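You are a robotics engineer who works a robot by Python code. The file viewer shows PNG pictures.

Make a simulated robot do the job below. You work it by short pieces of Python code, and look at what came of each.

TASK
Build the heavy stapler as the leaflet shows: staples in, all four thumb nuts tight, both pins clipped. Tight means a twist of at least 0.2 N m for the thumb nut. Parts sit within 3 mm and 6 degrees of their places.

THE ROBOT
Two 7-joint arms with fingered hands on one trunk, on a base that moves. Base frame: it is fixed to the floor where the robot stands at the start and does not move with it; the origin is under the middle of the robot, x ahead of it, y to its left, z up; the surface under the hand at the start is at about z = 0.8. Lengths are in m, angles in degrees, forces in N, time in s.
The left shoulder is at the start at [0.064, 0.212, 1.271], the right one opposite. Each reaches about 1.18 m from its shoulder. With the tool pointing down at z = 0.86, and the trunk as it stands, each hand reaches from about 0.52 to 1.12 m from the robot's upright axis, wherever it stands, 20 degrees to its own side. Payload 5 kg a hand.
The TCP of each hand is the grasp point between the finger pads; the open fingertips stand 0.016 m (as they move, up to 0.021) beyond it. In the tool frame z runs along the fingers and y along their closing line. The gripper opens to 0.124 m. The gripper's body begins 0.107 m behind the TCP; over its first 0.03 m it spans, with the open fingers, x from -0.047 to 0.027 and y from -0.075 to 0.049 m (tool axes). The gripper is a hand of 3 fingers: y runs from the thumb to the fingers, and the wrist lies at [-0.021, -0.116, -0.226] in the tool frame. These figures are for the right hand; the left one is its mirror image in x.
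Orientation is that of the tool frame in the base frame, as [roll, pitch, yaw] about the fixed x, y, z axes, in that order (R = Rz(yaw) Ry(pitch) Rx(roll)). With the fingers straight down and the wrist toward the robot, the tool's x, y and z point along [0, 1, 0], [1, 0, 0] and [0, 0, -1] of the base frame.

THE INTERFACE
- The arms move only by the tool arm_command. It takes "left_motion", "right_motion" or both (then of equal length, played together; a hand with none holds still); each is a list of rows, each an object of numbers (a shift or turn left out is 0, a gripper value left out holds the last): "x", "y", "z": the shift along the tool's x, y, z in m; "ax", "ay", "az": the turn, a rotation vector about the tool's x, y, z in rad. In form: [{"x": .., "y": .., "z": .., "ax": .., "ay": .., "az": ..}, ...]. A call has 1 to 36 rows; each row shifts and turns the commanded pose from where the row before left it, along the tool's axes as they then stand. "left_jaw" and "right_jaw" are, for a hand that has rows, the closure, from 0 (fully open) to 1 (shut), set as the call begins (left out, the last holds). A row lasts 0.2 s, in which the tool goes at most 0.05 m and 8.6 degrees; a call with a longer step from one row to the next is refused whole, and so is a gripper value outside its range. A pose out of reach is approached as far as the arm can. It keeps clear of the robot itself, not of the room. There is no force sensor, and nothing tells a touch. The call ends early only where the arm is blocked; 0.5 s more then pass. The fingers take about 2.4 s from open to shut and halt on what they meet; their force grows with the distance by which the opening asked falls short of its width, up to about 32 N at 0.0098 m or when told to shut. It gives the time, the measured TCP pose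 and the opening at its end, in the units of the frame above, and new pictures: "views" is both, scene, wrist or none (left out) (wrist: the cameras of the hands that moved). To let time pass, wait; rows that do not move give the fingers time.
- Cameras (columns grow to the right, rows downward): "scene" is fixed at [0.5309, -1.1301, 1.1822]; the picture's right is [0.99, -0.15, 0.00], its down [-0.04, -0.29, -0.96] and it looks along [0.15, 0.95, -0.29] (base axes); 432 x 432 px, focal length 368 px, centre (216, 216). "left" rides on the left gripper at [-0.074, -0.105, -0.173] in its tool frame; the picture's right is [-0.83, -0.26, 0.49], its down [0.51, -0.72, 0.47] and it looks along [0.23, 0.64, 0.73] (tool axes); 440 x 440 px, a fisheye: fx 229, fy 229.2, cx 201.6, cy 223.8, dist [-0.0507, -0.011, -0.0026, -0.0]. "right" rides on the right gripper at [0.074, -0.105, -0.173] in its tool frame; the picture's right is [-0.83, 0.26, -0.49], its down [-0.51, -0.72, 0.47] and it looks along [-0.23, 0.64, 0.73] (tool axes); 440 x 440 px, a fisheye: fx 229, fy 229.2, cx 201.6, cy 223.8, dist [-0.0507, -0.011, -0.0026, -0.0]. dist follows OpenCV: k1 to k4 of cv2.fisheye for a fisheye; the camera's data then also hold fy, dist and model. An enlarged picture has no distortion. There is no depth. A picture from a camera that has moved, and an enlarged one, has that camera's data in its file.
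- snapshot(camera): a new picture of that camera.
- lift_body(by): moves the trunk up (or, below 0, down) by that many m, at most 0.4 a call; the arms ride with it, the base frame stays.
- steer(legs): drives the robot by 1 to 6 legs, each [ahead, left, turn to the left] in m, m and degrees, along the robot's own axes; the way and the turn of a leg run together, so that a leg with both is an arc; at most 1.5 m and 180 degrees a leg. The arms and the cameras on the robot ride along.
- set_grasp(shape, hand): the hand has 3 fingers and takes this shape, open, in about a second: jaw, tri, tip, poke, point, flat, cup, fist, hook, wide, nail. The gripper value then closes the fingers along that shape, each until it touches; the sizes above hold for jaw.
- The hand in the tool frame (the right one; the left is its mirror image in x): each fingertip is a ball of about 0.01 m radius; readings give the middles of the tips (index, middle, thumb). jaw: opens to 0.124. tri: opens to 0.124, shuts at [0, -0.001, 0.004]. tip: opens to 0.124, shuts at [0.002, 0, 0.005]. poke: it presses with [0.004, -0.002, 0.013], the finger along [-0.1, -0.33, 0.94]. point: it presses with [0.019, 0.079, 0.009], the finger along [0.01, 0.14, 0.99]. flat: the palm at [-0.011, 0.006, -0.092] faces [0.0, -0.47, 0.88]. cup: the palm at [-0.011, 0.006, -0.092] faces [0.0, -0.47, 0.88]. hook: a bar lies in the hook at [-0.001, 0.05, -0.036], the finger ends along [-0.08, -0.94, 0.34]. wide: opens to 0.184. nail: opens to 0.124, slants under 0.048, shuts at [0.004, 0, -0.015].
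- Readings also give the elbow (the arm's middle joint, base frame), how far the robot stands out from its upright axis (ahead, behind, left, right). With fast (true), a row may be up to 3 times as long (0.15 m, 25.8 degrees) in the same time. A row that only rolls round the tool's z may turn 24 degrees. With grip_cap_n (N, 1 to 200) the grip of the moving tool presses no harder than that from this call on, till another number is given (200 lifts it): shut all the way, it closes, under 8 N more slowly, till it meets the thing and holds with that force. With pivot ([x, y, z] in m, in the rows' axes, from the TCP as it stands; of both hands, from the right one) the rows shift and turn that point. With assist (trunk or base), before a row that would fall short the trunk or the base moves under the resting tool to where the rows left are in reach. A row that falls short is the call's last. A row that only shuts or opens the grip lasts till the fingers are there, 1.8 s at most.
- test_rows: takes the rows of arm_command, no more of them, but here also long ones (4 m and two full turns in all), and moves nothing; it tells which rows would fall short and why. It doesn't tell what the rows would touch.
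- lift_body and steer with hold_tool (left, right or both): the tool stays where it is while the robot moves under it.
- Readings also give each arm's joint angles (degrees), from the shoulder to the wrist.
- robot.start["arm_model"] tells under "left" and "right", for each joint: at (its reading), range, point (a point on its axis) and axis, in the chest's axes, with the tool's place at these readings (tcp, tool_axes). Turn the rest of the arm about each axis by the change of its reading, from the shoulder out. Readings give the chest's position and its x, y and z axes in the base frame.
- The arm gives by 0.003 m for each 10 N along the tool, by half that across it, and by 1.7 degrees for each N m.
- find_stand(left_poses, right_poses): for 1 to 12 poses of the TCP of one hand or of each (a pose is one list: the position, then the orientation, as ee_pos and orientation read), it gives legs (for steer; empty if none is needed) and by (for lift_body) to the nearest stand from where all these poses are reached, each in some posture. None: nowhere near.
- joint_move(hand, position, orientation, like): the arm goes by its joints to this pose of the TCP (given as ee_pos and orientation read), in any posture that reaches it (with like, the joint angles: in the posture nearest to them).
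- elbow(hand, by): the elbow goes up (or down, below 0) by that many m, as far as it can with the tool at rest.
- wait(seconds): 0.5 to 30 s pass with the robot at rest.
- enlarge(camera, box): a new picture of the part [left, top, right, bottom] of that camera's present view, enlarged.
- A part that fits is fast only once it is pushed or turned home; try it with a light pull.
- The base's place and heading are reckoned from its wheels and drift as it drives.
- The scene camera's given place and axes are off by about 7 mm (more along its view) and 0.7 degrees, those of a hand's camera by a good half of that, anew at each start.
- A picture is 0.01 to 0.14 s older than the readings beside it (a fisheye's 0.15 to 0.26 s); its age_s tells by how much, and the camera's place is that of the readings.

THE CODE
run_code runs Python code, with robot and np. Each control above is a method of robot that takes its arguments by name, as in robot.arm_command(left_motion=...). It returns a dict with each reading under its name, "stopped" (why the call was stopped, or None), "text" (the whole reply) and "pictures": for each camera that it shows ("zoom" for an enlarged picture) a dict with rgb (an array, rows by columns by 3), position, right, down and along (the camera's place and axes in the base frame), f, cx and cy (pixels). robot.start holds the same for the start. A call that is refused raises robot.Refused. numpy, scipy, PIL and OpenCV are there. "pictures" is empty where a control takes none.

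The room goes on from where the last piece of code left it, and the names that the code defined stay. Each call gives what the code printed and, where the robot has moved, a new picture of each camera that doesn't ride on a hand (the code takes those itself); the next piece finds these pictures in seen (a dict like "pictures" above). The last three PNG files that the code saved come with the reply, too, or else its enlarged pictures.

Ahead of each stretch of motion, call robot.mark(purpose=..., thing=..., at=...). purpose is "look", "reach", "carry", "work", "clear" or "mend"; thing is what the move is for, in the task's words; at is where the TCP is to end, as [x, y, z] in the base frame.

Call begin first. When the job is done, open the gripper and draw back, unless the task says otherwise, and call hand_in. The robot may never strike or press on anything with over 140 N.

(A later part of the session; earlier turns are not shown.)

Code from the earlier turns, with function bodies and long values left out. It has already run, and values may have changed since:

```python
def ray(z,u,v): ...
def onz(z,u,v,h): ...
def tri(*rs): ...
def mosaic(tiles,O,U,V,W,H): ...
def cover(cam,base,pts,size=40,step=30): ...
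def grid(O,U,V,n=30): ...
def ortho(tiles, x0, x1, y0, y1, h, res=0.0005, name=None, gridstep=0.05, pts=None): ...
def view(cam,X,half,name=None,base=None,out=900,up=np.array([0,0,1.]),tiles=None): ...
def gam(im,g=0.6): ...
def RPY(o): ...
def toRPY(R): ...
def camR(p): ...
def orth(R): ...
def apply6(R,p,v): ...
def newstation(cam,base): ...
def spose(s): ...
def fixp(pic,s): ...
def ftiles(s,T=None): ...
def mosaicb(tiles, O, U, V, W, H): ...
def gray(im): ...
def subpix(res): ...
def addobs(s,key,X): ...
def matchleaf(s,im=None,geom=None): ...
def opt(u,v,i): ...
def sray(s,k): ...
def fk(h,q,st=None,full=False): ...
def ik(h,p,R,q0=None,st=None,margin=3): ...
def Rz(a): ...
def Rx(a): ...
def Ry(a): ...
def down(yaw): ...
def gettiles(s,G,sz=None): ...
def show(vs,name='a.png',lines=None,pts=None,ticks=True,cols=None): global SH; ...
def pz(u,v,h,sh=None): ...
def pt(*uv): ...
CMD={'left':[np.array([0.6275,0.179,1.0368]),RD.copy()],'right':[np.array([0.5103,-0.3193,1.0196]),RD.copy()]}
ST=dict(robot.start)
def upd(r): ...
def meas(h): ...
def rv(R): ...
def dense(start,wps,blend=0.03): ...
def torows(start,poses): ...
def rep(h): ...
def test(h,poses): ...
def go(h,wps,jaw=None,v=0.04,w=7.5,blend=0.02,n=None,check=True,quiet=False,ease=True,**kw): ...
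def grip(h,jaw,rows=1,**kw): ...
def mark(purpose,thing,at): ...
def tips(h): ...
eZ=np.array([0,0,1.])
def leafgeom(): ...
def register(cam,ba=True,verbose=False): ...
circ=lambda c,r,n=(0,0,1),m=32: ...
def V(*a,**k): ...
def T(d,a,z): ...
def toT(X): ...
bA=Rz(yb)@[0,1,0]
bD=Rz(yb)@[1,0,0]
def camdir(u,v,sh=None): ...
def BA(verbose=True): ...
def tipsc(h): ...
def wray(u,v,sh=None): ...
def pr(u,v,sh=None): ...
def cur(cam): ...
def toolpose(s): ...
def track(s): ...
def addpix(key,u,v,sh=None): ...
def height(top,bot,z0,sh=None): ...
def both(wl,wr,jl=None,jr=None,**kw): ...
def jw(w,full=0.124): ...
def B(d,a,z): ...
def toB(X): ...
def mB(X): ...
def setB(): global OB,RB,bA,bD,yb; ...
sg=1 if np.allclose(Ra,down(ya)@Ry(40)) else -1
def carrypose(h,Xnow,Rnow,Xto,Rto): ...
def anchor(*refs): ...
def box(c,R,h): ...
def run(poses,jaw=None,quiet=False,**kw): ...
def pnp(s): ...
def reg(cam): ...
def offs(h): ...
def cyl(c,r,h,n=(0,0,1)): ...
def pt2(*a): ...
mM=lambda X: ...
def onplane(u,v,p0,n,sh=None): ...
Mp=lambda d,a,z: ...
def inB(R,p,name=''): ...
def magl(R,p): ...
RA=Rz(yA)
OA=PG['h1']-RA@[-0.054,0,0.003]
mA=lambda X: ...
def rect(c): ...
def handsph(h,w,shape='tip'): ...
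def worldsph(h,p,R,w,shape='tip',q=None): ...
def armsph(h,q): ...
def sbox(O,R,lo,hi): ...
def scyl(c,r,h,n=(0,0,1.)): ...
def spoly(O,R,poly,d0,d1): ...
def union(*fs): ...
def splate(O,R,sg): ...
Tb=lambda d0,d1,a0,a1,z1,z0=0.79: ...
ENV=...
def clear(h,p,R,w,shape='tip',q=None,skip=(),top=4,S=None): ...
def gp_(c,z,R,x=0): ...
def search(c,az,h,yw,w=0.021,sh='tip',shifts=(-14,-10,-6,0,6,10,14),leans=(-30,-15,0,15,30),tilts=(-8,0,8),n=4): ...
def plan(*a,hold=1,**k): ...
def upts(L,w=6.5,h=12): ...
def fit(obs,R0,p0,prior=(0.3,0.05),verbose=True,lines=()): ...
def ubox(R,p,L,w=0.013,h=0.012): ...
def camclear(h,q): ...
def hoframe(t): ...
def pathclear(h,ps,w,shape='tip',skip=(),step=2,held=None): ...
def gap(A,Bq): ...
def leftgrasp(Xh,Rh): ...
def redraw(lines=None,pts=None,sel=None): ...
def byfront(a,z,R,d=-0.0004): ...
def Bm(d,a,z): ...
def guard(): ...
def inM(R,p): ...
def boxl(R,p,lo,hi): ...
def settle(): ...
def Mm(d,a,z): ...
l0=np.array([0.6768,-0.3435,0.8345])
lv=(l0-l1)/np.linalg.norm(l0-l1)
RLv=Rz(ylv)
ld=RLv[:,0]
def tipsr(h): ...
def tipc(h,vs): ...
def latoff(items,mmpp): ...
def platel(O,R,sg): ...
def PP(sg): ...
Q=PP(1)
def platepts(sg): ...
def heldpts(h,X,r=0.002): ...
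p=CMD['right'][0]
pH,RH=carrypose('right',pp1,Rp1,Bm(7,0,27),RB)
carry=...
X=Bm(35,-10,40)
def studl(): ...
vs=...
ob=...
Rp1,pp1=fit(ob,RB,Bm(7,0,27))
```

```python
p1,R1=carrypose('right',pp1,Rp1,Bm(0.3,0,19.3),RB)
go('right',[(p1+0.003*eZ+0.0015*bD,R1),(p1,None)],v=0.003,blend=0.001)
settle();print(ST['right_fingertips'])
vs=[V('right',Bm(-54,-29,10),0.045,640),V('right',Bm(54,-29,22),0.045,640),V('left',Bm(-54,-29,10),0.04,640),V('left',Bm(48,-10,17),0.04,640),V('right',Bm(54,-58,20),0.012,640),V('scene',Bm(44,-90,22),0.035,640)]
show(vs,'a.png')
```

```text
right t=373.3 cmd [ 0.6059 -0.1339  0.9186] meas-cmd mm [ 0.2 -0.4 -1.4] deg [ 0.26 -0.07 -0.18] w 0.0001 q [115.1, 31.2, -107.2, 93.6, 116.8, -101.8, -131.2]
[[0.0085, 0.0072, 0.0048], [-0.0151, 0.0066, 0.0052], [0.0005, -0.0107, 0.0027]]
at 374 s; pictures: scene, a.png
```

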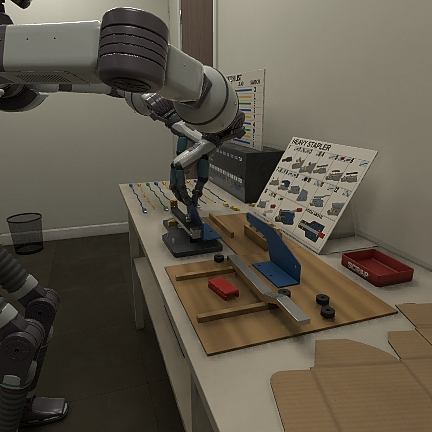

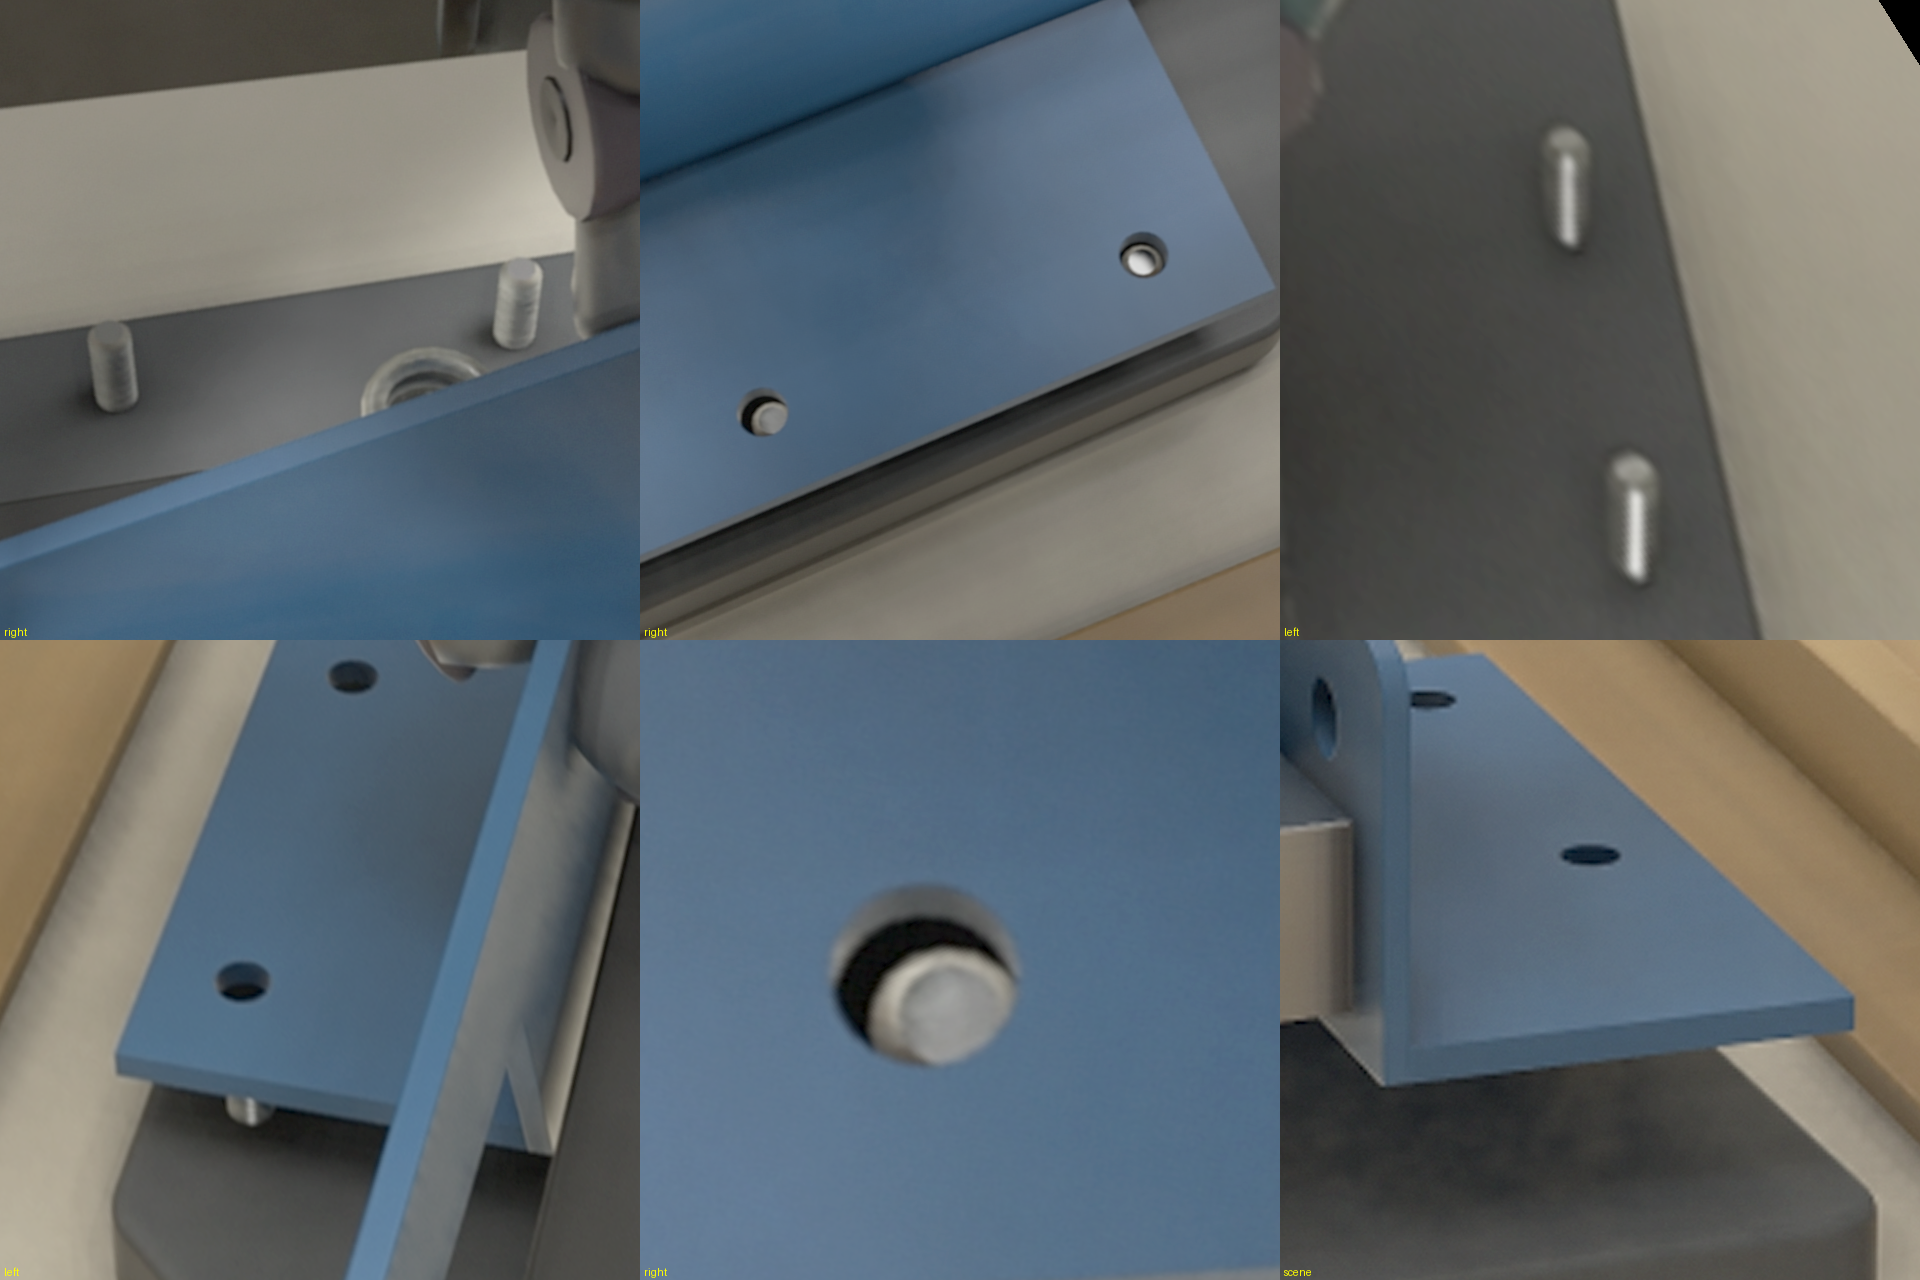

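```python
anchor((Bm(-54,-58,16),(110,333),(1566,138)),(Bm(-54,0,16),(521,269),(1632,466)),(Bm(54,0,16),(1142,262)),(Bm(54,-58,16),(771,420),(950,1011)),(Bm(54,0,0),(250,1106)))
for X,uv in((Bm(54,0,16),(1142,262)),(Bm(54,-58,16),(950,1011))): print(mB(pz(*uv,X[2])))
ob=[(Q['sf'],(1143,255)),(Q['sr'],(763,412)),(Q['sr'],(925,974)),(Q['of'],(1275,289)),(Q['sr'],(353,676)),(Q['sf'],(243,981)),(Q['of'],(116,1053)),((12.4,15,0),(553,1156)),(Q['sr'],(1590,855)),(Q['sf'],(1427,699)),(Q['orr'],(1854,997)),((66,-110,0),(1854,1028)),((12.4,-110,0),(1386,1085)),((12.4,-91.4,34.7),(1324,718))]
Rp1,pp1=fit(ob,RB,Bm(0,0,19));inB(Rp1,pp1,'plate')
print([mB(pp1+Rp1@np.array(Q[k])/1000) for k in('sf','sr','hn','hr')])
for k,uv in(('sf',(1143,255)),('sr',(925,974))): print(mB(pz(*uv,(pp1+Rp1@np.array(Q[k])/1000)[2])))
```

```text
right shift [-0.9  0.3  0.1]
left shift [-0.3 -0.9  0.4]
[54.1  0.1 16. ]
[ 54.  -57.9  16. ]
res mm [0.1 0.1 0.1 0.2 0.2 0.1 0.3 0.6 0.3 0.5 0.  0.5 0.3 0.5] []
plate in B: pos [ 0.9 -0.1 19. ] rot deg (about d,a,z) [ 0.01 -0.17 -0.72]
[array([54.9, -0.8, 22.2]), array([ 54.2, -58.8,  22.2]), array([ 18. , 146.7,  96.1]), array([ 15.1, -91.7,  53.8])]
[55.  -0.8 22.2]
[ 54.3 -58.9  22.2]
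at 374 s; pictures: none, as the robot has not moved
```

```python
p1,R1=carrypose('right',pp1,Rp1,Bm(0,0,18.3),RB)
go('right',[(p1,R1,0.0015),(p1-0.008*eZ,None,0.003)],blend=0.0003)
settle();print(ST['right_fingertips'])
vs=[V('right',Bm(54,-29,15),0.045,640),V('left',Bm(48,-10,12),0.04,640),V('scene',Bm(30,-70,30),0.06,640)]
show(vs,'a.png')
```

```text
right t=375.1 cmd [ 0.6051 -0.1338  0.9098] meas-cmd mm [-0.1  0.9 -0. ] deg [-0.03 -0.11 -0.31] w 0.0001 q [114.5, 30.8, -107.3, 93.4, 116.2, -101.9, -131.4]
[[0.0085, 0.0072, 0.0048], [-0.0151, 0.0066, 0.0052], [0.0005, -0.0107, 0.0027]]
at 376 s; pictures: scene, a.png
```

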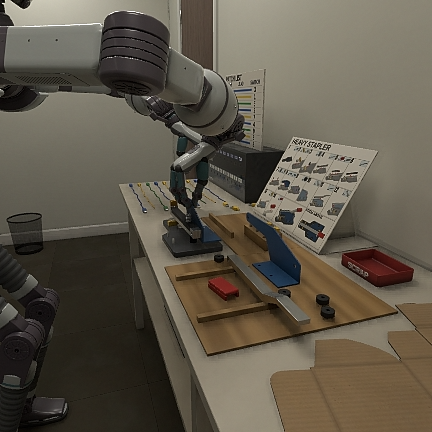

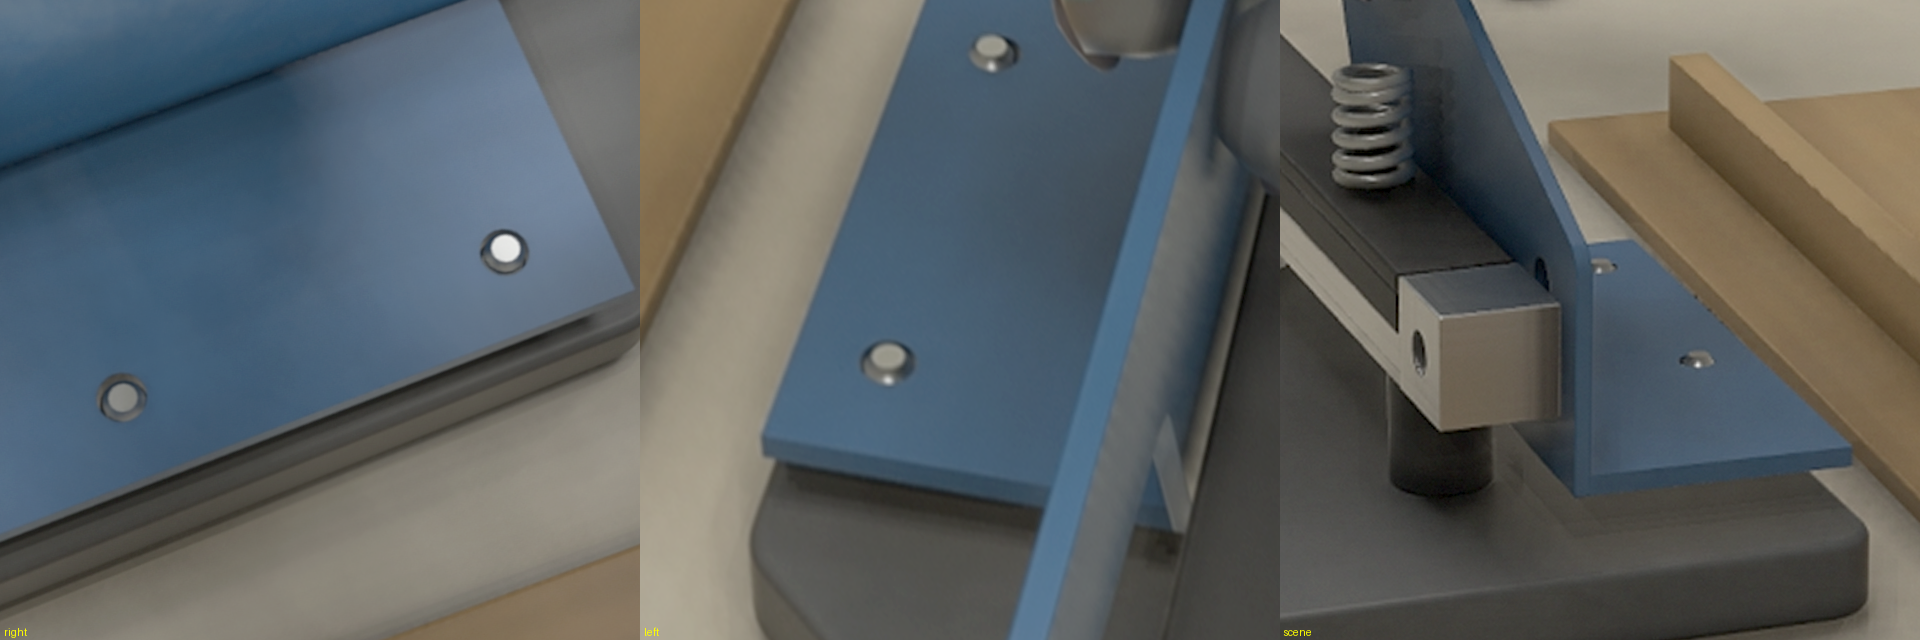

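```python
p=CMD['right'][0]
go('right',[(p-0.0115*eZ,None)],v=0.003)
settle();print(ST['right_fingertips'])
vs=[V('right',Bm(54,-29,5),0.045,640),V('left',Bm(38,0,12),0.05,640),V('scene',Bm(30,-70,30),0.06,640)]
show(vs,'a.png',lines=platel(OB,RB,1))
```

```text
right t=377.3 cmd [ 0.6051 -0.1338  0.8983] meas-cmd mm [-0.3 -0.7 -0.7] deg [-0.15 -0.03 -0.22] w 0.0001 q [113.5, 30.6, -107.4, 92.9, 115.3, -101.5, -131.7]
[[0.0094, 0.0076, 0.0045], [-0.0151, 0.0066, 0.0052], [0.0011, -0.0107, 0.003]]
at 378 s; pictures: scene, a.png
```

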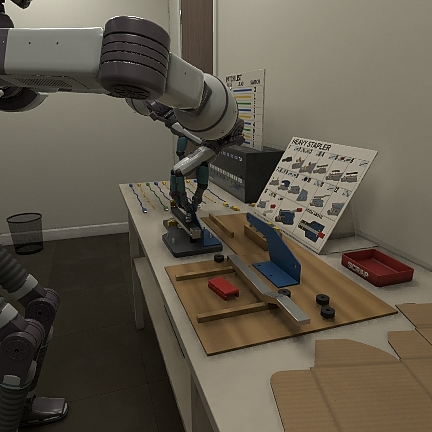

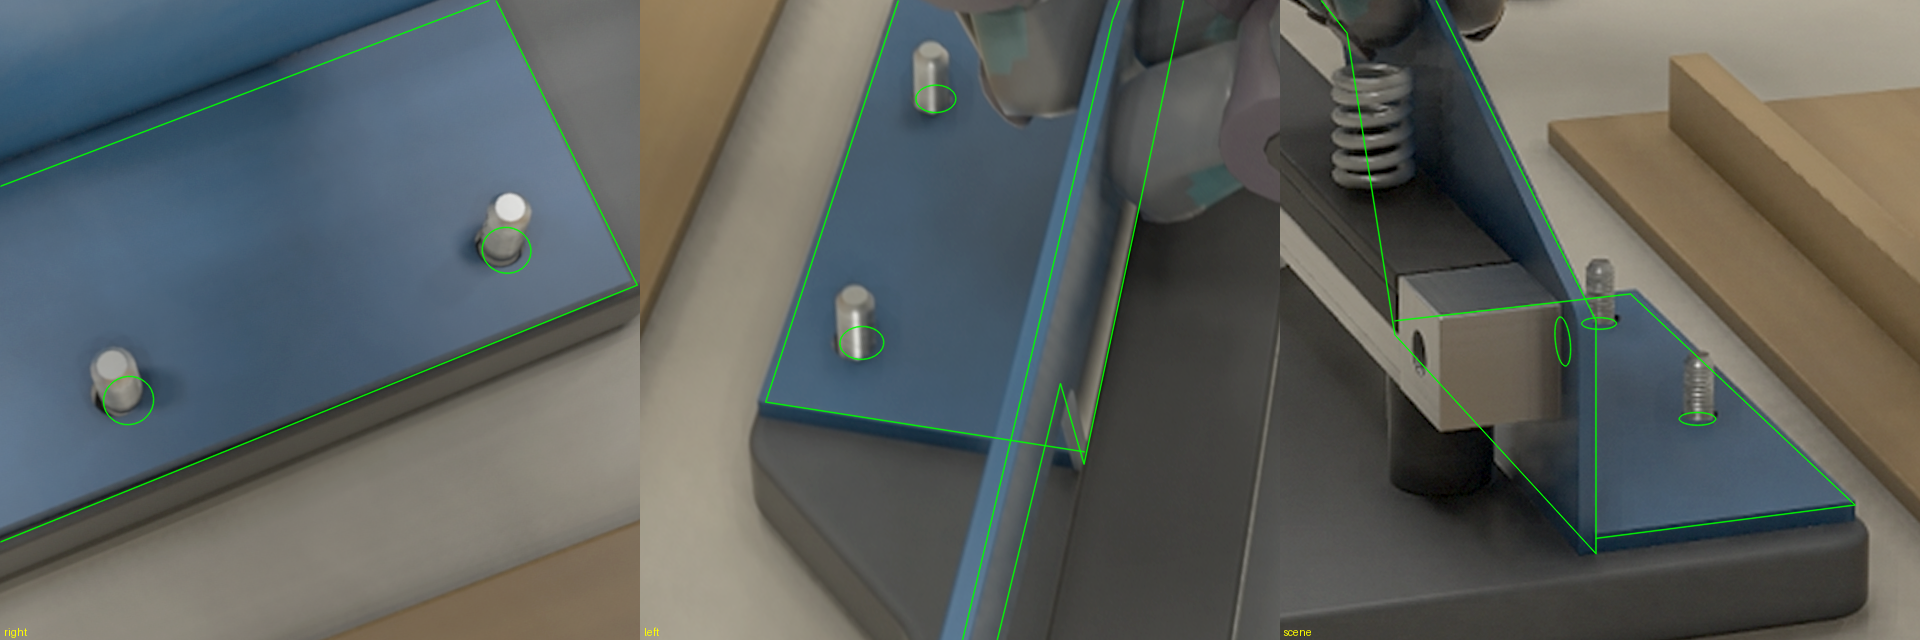

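```python
X=Bm(0,10,88)
vs=[V('left',X,0.04,800),V('scene',X,0.04,800)]
L=[np.array([Bm(-12.4,a,z) for a,z in((-30,73.6),(13,89),(60,89))]),(np.array([Bm(12.4,a,z) for a,z in((-30,73.6),(13,89),(60,89))]),(255,0,0))]
show(vs,'a.png',lines=L,pts=tips('right'))
print([mB(t) for t in tips('right')])
```

```text
[array([ 6.4, -7.7, 75.9]), array([ 6.8, 16.7, 73.6]), array([24.6,  1.1, 76.1])]
at 378 s; pictures: a.png
```

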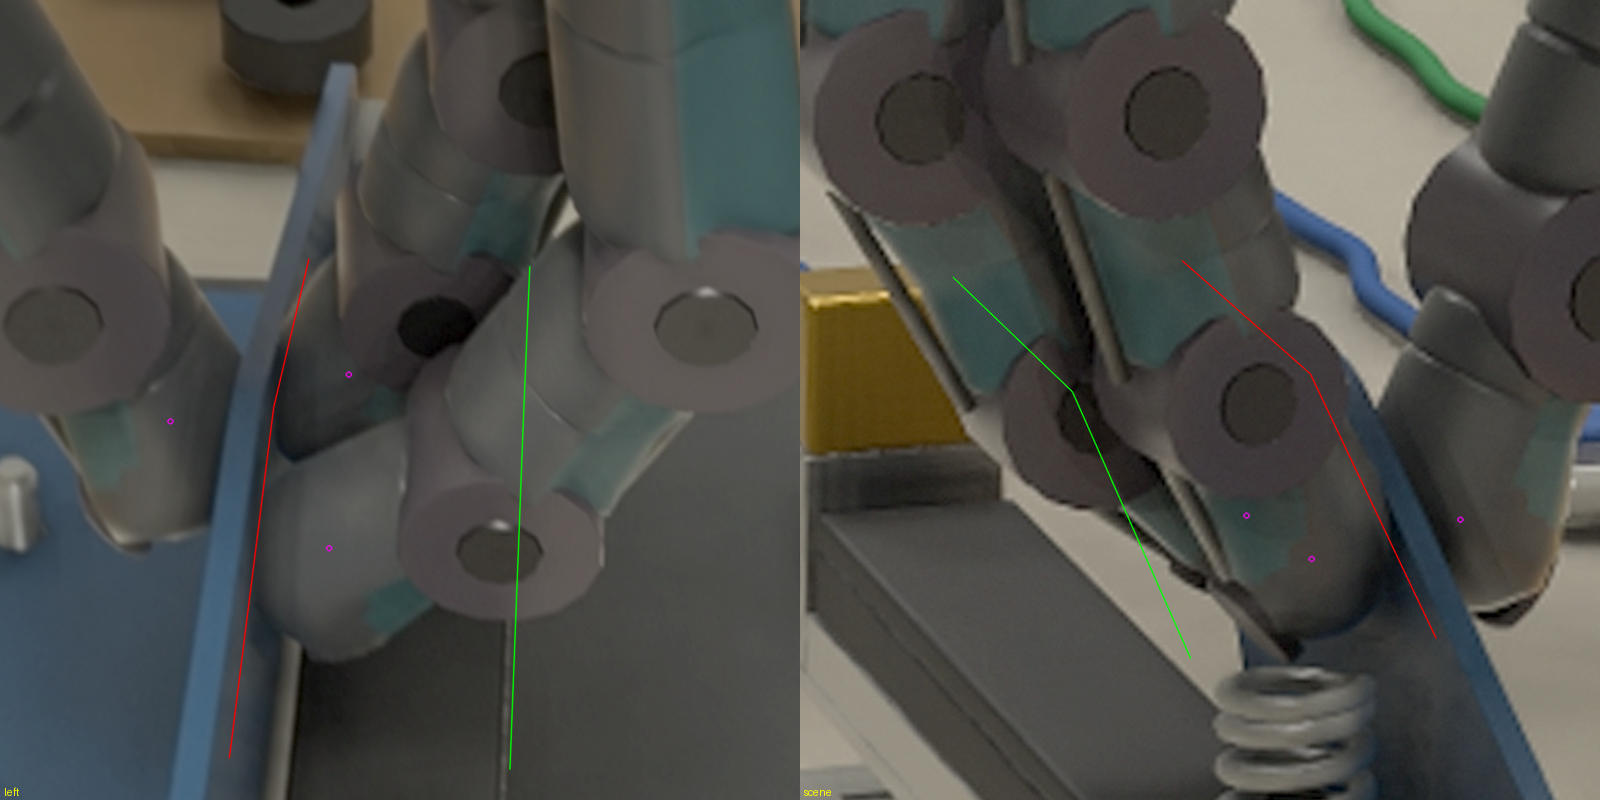

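```python
print('middle DIP',mB(onplane(499,551,Bm(0,27.5,0),bA)),mB(onplane(1085,420,Bm(0,6,0),bA)),'index DIP',mB(onplane(436,325,Bm(0,3,0),bA)),mB(onplane(1260,403,Bm(0,-18.5,0),bA)),'thumb',mB(onplane(54,324,Bm(0,13,0),bA)))
p=CMD['right'][0]
mark('clear','far side plate',p+0.06*eZ)
grip('right',jw(0.016),grip_cap_n=16,quiet=True)
print(ST['right_fingertips'])
ENV['plateB']=splate(OB,RB,1)
RgA=RA@down(0)@Ry(-sg*0)
for ln in(-10,10):
    R=RA@down(0)@Ry(ln);print(ln,(R@[0.024,0,0])@RA*1000)
```

```text
middle DIP [-10.5  27.5  84.4] [-13.   6.  88.] index DIP [-3.3  3.  92.1] [ -2.1 -18.5  95.4] thumb [33.6 13.  98.9]
[[0.0072, 0.018, 0.0049], [-0.0151, 0.0174, 0.0052], [-0.0004, -0.0195, 0.004]]
-10 [-0.     23.6354 -4.1676]
10 [-0.     23.6354  4.1676]
at 379 s; pictures: scene
```

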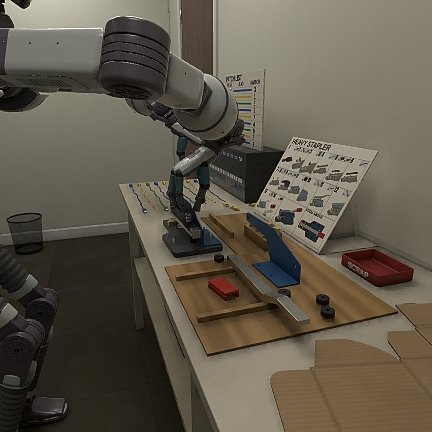

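```python
RgA=RA@down(0)@Ry(10);gA=OA+RA@[-0.0139,-0.006,0.0757]-RgA@[-0.0155,0,0.005]
wps=[(p+0.03*eZ,None,0.015),(p+[0.03,-0.03,0.065],down(165)),(gA+[-0.03,0.03,0.075],down(45)),(gA+0.035*eZ,RgA,0.02)]
ps=plan('right',wps,w=8.3);pathclear('right',ps,0.02,'jaw')
mark('reach','near side plate',gA)
go('right',wps,w=8.3,jaw=jw(0.022))
settle();reg('right');print(ST['right_fingertips'])
X=OA+RA@[-0.025,0.0,0.05]
vs=[V('right',X,0.13,640),V('scene',X,0.13,640),V('left',Bm(0,40,50),0.12,640)]
show(vs,'a.png',lines=platel(OA,RA,-1),pts=tipsr('right'))
print(((tipsr('right')-OA)@RA*1000).round(1))
```

```text
right 27 rows; ik err 0.0 end q [ 88.  63. -70.  95.  74. -49.  23.] cam 92 [('spring2', (7.1, 0)), ('plateB', (8.0, 0)), ('cover', (19.4, 0)), ('plateA', (21.6, 26))]
right t=385.0 cmd [ 0.7883 -0.3424  0.9258] meas-cmd mm [-0.6 -0.5  0.8] deg [ 0.15  0.24 -0.27] w 0.0198 q [125.8, 61.2, -121.1, 95.4, 86.3, -31.0, 28.0]
right leaf pts 115 true-cmd mm [-0.5 -1.4  0.2] deg [ 0.12  0.14 -0.06]
[[0.0086, 0.0204, 0.0046], [-0.016, 0.0206, 0.005], [-0.0003, -0.0221, 0.0041]]
[[  5.7  16.4 115.5]
 [  5.9  -7.7 110.8]
 [-36.8   7.6 114.5]]
at 385 s; pictures: scene, a.png
```

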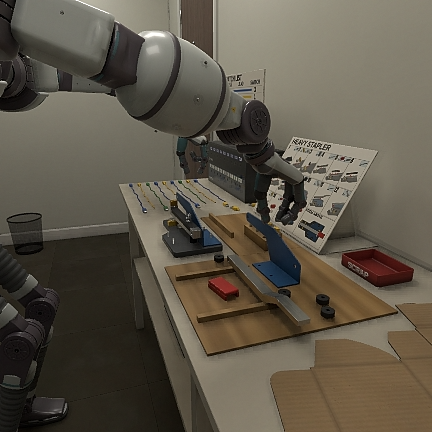

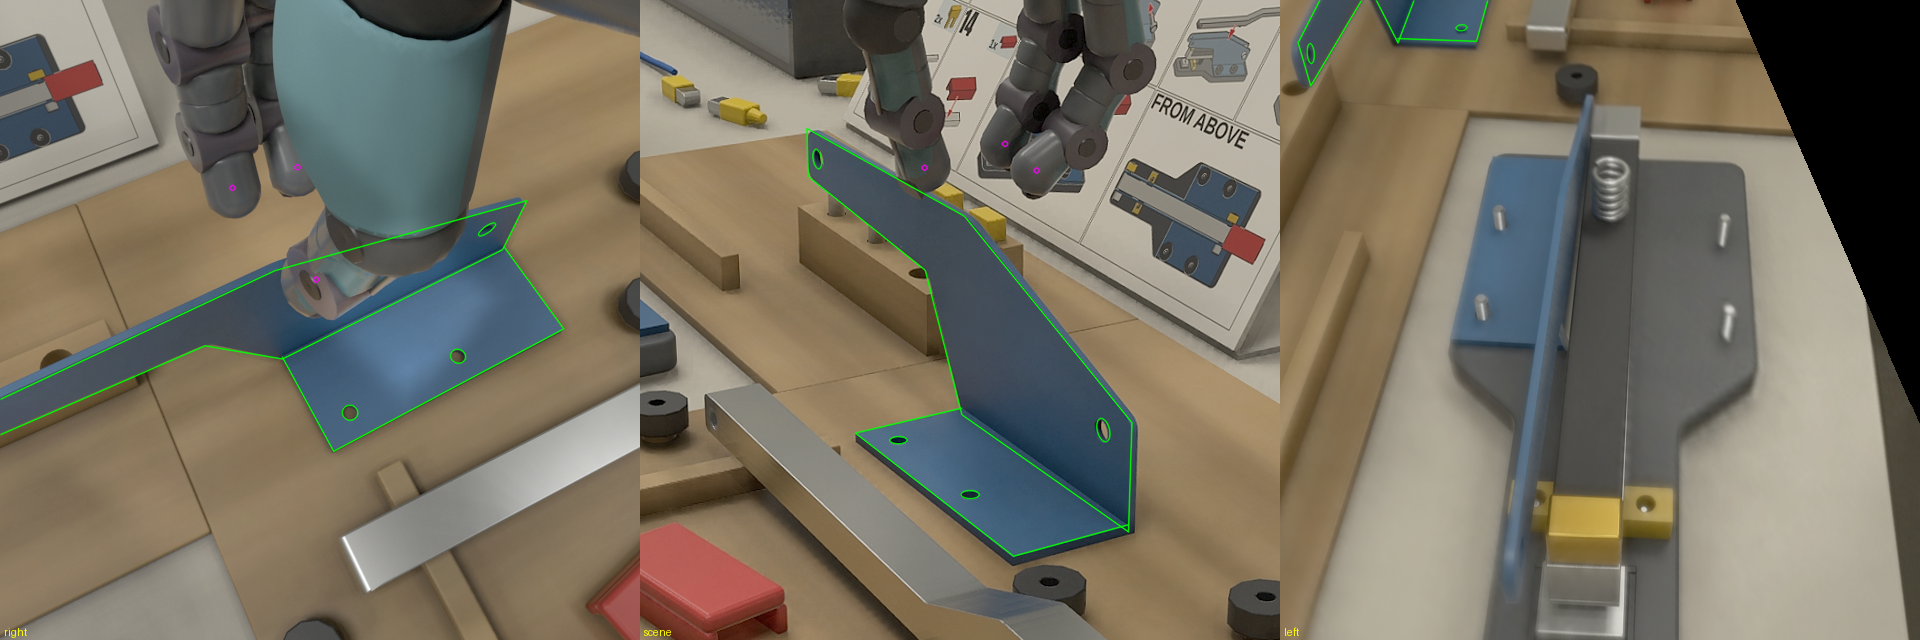

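```python
vs=[V('right',l0+0.01*ld,0.035,640),V('scene',l0+0.01*ld,0.035,640),V('right',l0+0.01*ld-0.25*lv,0.10,640),V('scene',l0+0.01*ld-0.26*lv+0.01*eZ,0.06,640),V('left',Bm(5,135,70),0.03,640),V('scene',Bm(5,135,70),0.03,640)]
show(vs,'a.png')
```

```text
at 385 s; pictures: a.png
```

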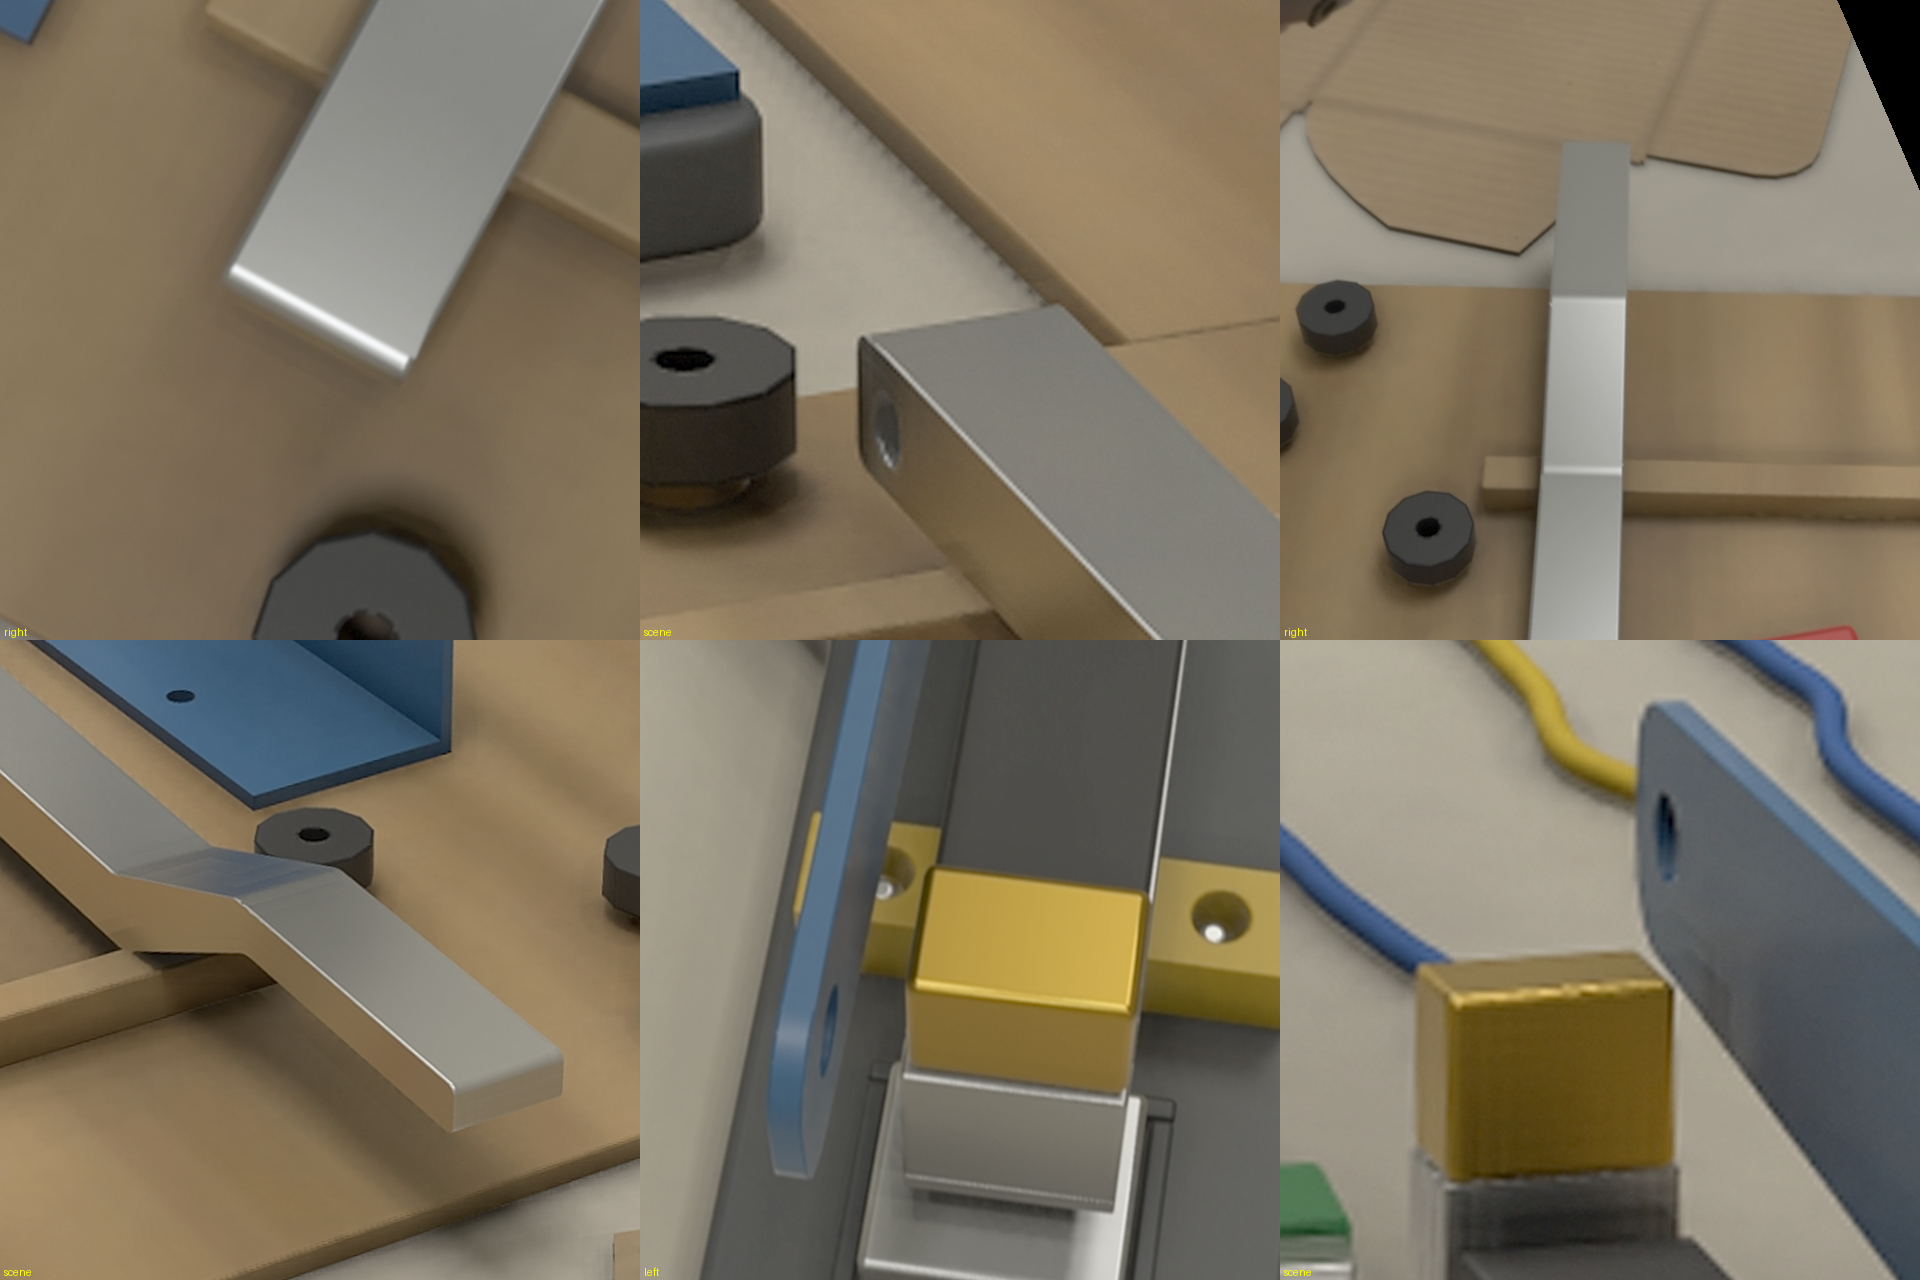

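```python
LV={}
for k,uv in dict(n0=((414,361),(862,337)),f0=((230,262),(1060,304)),n1=((1622,472),(116,876)),f1=((1543,470),(211,846)),n2=((1626,298),(242,902)),f2=((1552,296),(335,868)),n3=((1630,144),(454,1088)),f3=((1563,141),(560,1047))).items():
    X,e=pt(*uv);LV[k]=X;print(k,X,((X-l0)@RLv*1000).round(1),e)
n0=LV['n0']
for k,uv in dict(hole=(887,430),b0=(860,462),b1=(125,950),b2=(246,955),b3=(453,1133),holetop=(884,391),holebot=(891,469)).items():
    X=onplane(*uv,(LV['n0']+LV['n1']+LV['n3'])/3,ld);LV[k]=X;print(k,((X-l0)@RLv*1000).round(1))
X,e=pt((829,1031),(1665,834));print('plate B nose hole inner',mB(X),e)
X,e=pt((1134,1012),(1418,965));print('driver near front top',mB(X),e)
X,e=pt((932,866),(1672,984));print('driver far rear top',mB(X),e)
for i,uv in ((1,((1428,526),(314,834))),): print('nut2',pt(*uv))
print('nut4',pz(1335,306,0.8222))
```

```text
n0 [ 0.6755 -0.3447  0.8346] [-1.4 -0.9  0.1] [0.0003, 0.0003]
f0 [ 0.6982 -0.3404  0.8349] [21.6 -0.7  0.4] [0.0001, 0.0001]
n1 [ 0.7118 -0.533   0.8327] [   1.4 -192.7   -1.8] [0.0, 0.0]
f1 [ 0.7336 -0.5285  0.8332] [  23.6 -192.1   -1.3] [0.0, 0.0]
n2 [ 0.7215 -0.583   0.8511] [   2.2 -243.7   16.6] [0.0003, 0.0003]
f2 [ 0.7426 -0.578   0.8521] [  23.8 -242.3   17.6] [0.0002, 0.0002]
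n3 [ 0.7352 -0.6566  0.8504] [   2.8 -318.4   15.9] [0.0002, 0.0002]
f3 [ 0.7574 -0.6519  0.8514] [  25.5 -317.7   16.9] [0.0, 0.0]
hole [  0.9  -1.4 -11.1]
b0 [  0.9   7.2 -18.6]
b1 [   0.9 -196.7  -17. ]
b2 [   0.9 -247.8    7.6]
b3 [   0.9 -321.6    9. ]
holetop [ 0.9 -0.5 -6.8]
holebot [  0.9  -2.6 -15.3]
plate B nose hole inner [ 14.8 148.1  78.4] [0.0, 0.0]
driver near front top [-11.8 137.9  69.9] [0.0, 0.0]
driver far rear top [  9.3 125.3  69.8] [0.0001, 0.0001]
nut2 (array([ 0.7628, -0.5107,  0.8217]), [0.0002, 0.0002])
nut4 [ 0.8196 -0.5868  0.8222]
at 385 s; pictures: none, as the robot has not moved
```

```python
g=CMD['right'][0]+RA@[0.0022,0.0017,-0.0353]
go('right',[(g+0.015*eZ,None,0.012),(g,None,0.008)],blend=0)
grip('right',1,grip_cap_n=16)
print(ST['right_fingertips'])
mark('carry','near side plate',g+0.03*eZ)
go('right',[(g+0.03*eZ,None)],v=0.008)
settle();reg('right');print(ST['right_fingertips'])
X=OA+RA@[-0.025,0.0,0.08]
vs=[V('right',X,0.13,950),V('scene',X,0.13,950)]
show(vs,'a.png',pts=tipsr('right'))
```

```text
right t=386.9 cmd [ 0.7901 -0.3403  0.8905] meas-cmd mm [-0.2 -0.1 -0.9] deg [ 0.15  0.24 -0.27] w 0.0198 q [122.3, 60.0, -120.9, 94.0, 84.0, -28.2, 29.3]
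right t=388.3 cmd [ 0.7901 -0.3403  0.8905] meas-cmd mm [-0.4 -0.3 -1.3] deg [ 0.05  0.21 -0.27] w 0.0002 q [122.3, 60.0, -120.9, 94.0, 83.9, -28.2, 29.4]
[[0.0075, 0.0056, 0.0051], [-0.0142, 0.0081, 0.0048], [0.0002, -0.0119, 0.0026]]
right t=389.8 cmd [ 0.7901 -0.3403  0.9205] meas-cmd mm [-1.7  0.1 -0.1] deg [ 0.17  0.14 -0.19] w 0.0002 q [124.0, 61.1, -119.4, 95.2, 85.3, -31.1, 28.3]
right leaf pts 115 true-cmd mm [-1.2 -0.9 -1. ] deg [ 0.2   0.12 -0.07]
[[0.0075, 0.0056, 0.0051], [-0.0142, 0.0081, 0.0048], [0.0002, -0.0119, 0.0026]]
at 390 s; pictures: scene, a.png
```

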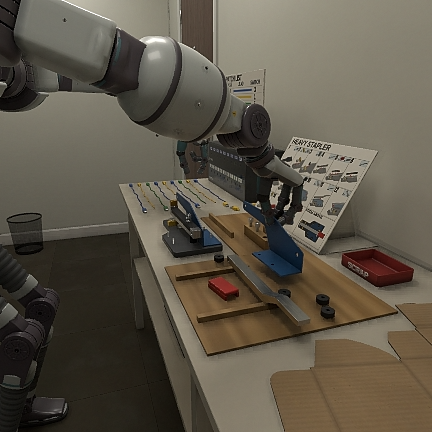

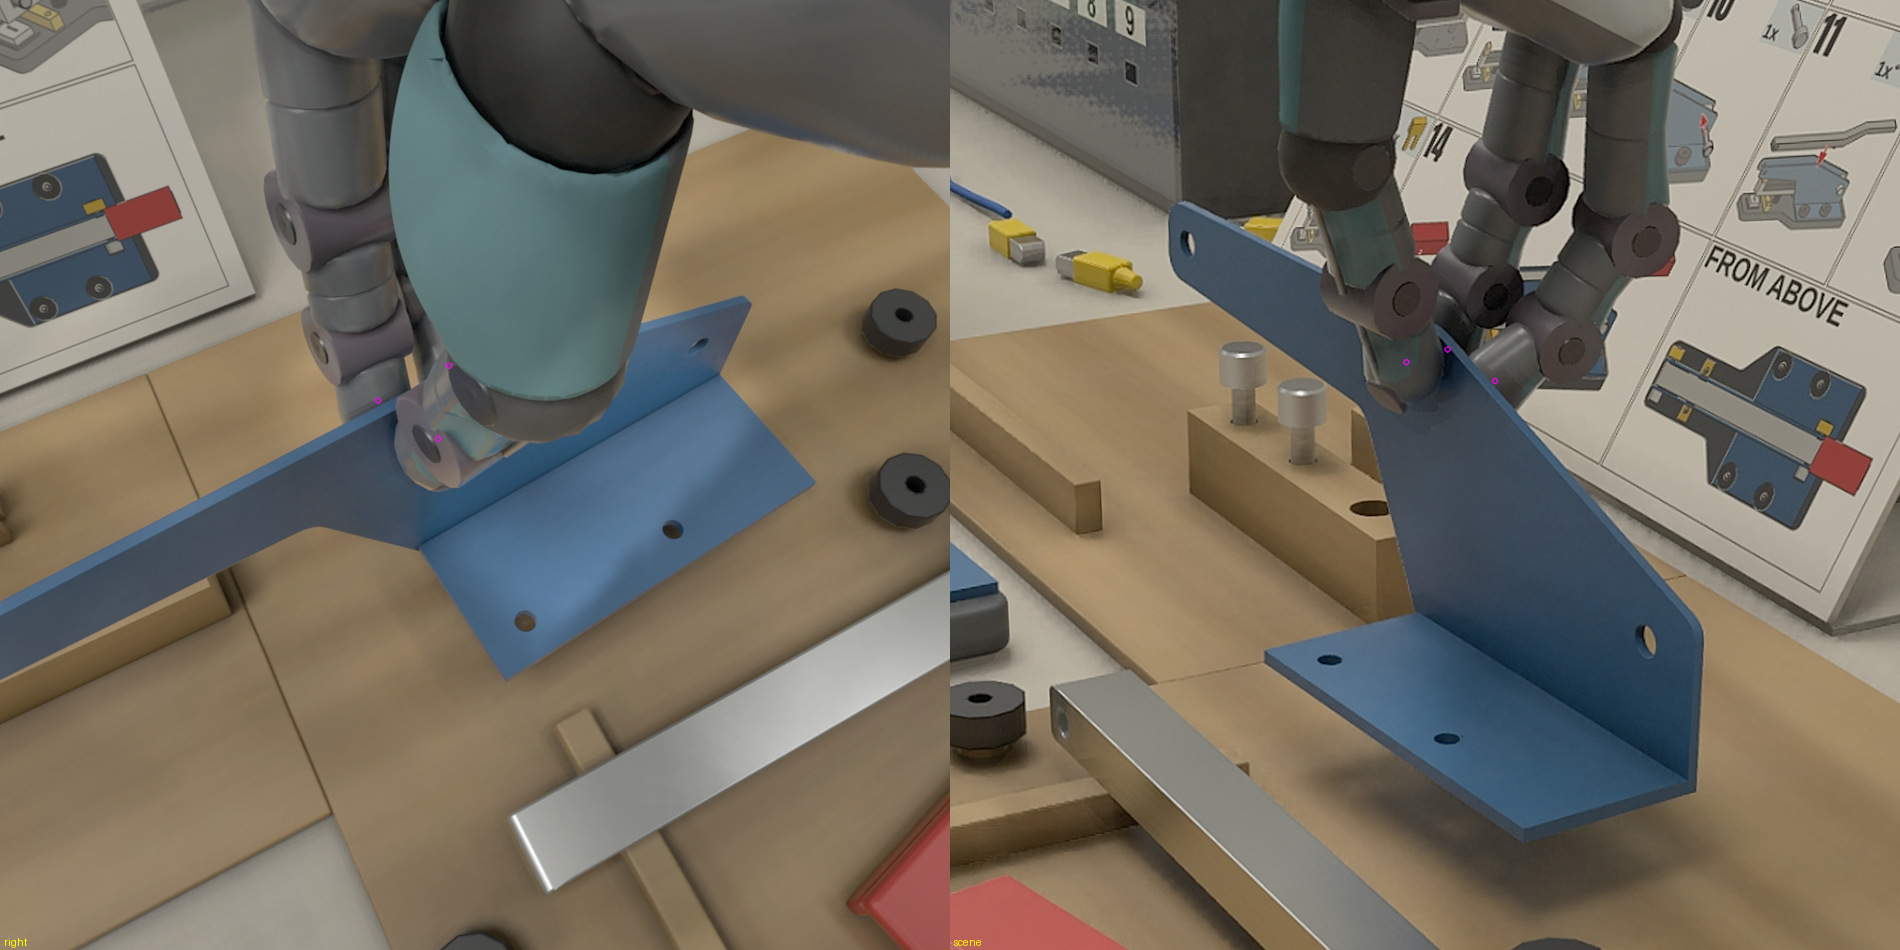

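```python
Q=PP(-1)
ob=[(Q['hr'],(698,345)),(Q['sf'],(525,621)),(Q['sr'],(672,529)),(Q['of'],(506,681)),(Q['orr'],(815,482)),(Q['ir'],(720,375)),(Q['if_'],(420,545)),(Q['hr'],(1647,640)),(Q['sf'],(1329,660)),(Q['sr'],(1446,738)),(Q['of'],(1264,651)),(Q['orr'],(1526,829)),(Q['hn'],(1186,243))]
Rp1,pp1=fit(ob,RA,OA+0.03*eZ)
print(np.degrees(rv(RA.T@Rp1)).round(2),'tips in plate',((tipsr('right')-pp1)@Rp1*1000).round(1))
hb=heldpts('right',pp1+platepts(-1)@Rp1.T)
pH,RH=carrypose('right',pp1,Rp1,Bm(-7,0,26),RB)
p=CMD['right'][0]
carry=[(np.r_[p[:2]+[-0.03,0.01],1.01],None),(np.r_[(pH-0.012*bD-0.02*bA)[:2],1.012],RH),(pH+0.035*eZ-0.004*bD,None),(pH,None,0.012)]
ps=plan('right',carry,0.035,6.5,0.025)
ENV.pop('plateA')
S=pathclear('right',ps,0.003,'jaw',held=hb,step=1)
SL=worldsph('left',*meas('left'),0.025,'tip',ST['left_joint angles']);print(min(gap(SL,s) for s in S),test('right',ps))
```

```text
res mm [0.8 0.  0.2 0.4 0.2 0.4 1.7 0.3 0.3 0.4 0.3 0.4 0.2] []
[ 1.71 -0.11  3.31] tips in plate [[ -4.8  17.8  78.9]
 [ -3.6  -3.8  76. ]
 [-22.8  11.2  80.3]]
right 17 rows; ik err 0.0 end q [ 88.  61. -80. 135.  41. -67.  72.] cam 112 [('cover', (6.7, 15)), ('mag', (7.5, 15)), ('base', (10.2, 15)), ('spring2', (14.1, 13))]
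0.14265377314055566 True
at 390 s; pictures: scene
```

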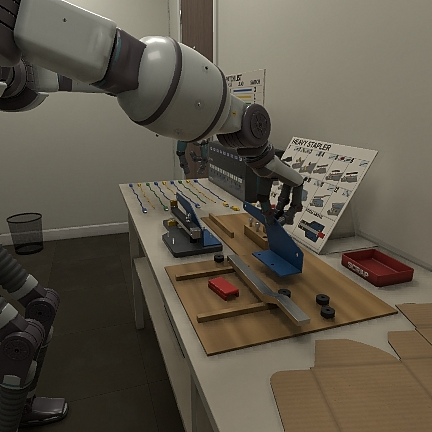

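```python
mark('carry','near side plate',pH-0.022*eZ+0.007*bD)
go('right',carry,v=0.032,w=6.5,blend=0.025)
settle();print(ST['right_fingertips'],ST['right_elbow']);reg('right')
vs=[V('right',Bm(-50,-35,25),0.085,640),V('right',Bm(0,120,70),0.07,640),V('left',Bm(-45,-15,22),0.05,640),V('left',Bm(0,125,70),0.05,640),V('scene',Bm(-45,-70,25),0.045,640),V('scene',Bm(0,120,85),0.04,640)]
show(vs,'a.png',lines=studl())
```

```text
right t=394.2 cmd [ 0.5732 -0.1329  0.928 ] meas-cmd mm [-0.4  0.1  0.7] deg [0.21 0.08 0.06] w 0.0002 q [123.2, 58.4, -119.2, 134.6, 39.4, -55.1, 88.3]
[[0.0099, 0.0049, 0.0049], [-0.0142, 0.0081, 0.0048], [0.0002, -0.0119, 0.0026]] [0.3418, -0.6046, 1.2976]
right leaf pts 105 true-cmd mm [ 0.2 -0.9  0.2] deg [0.1  0.04 0.09]
at 395 s; pictures: scene, a.png
```

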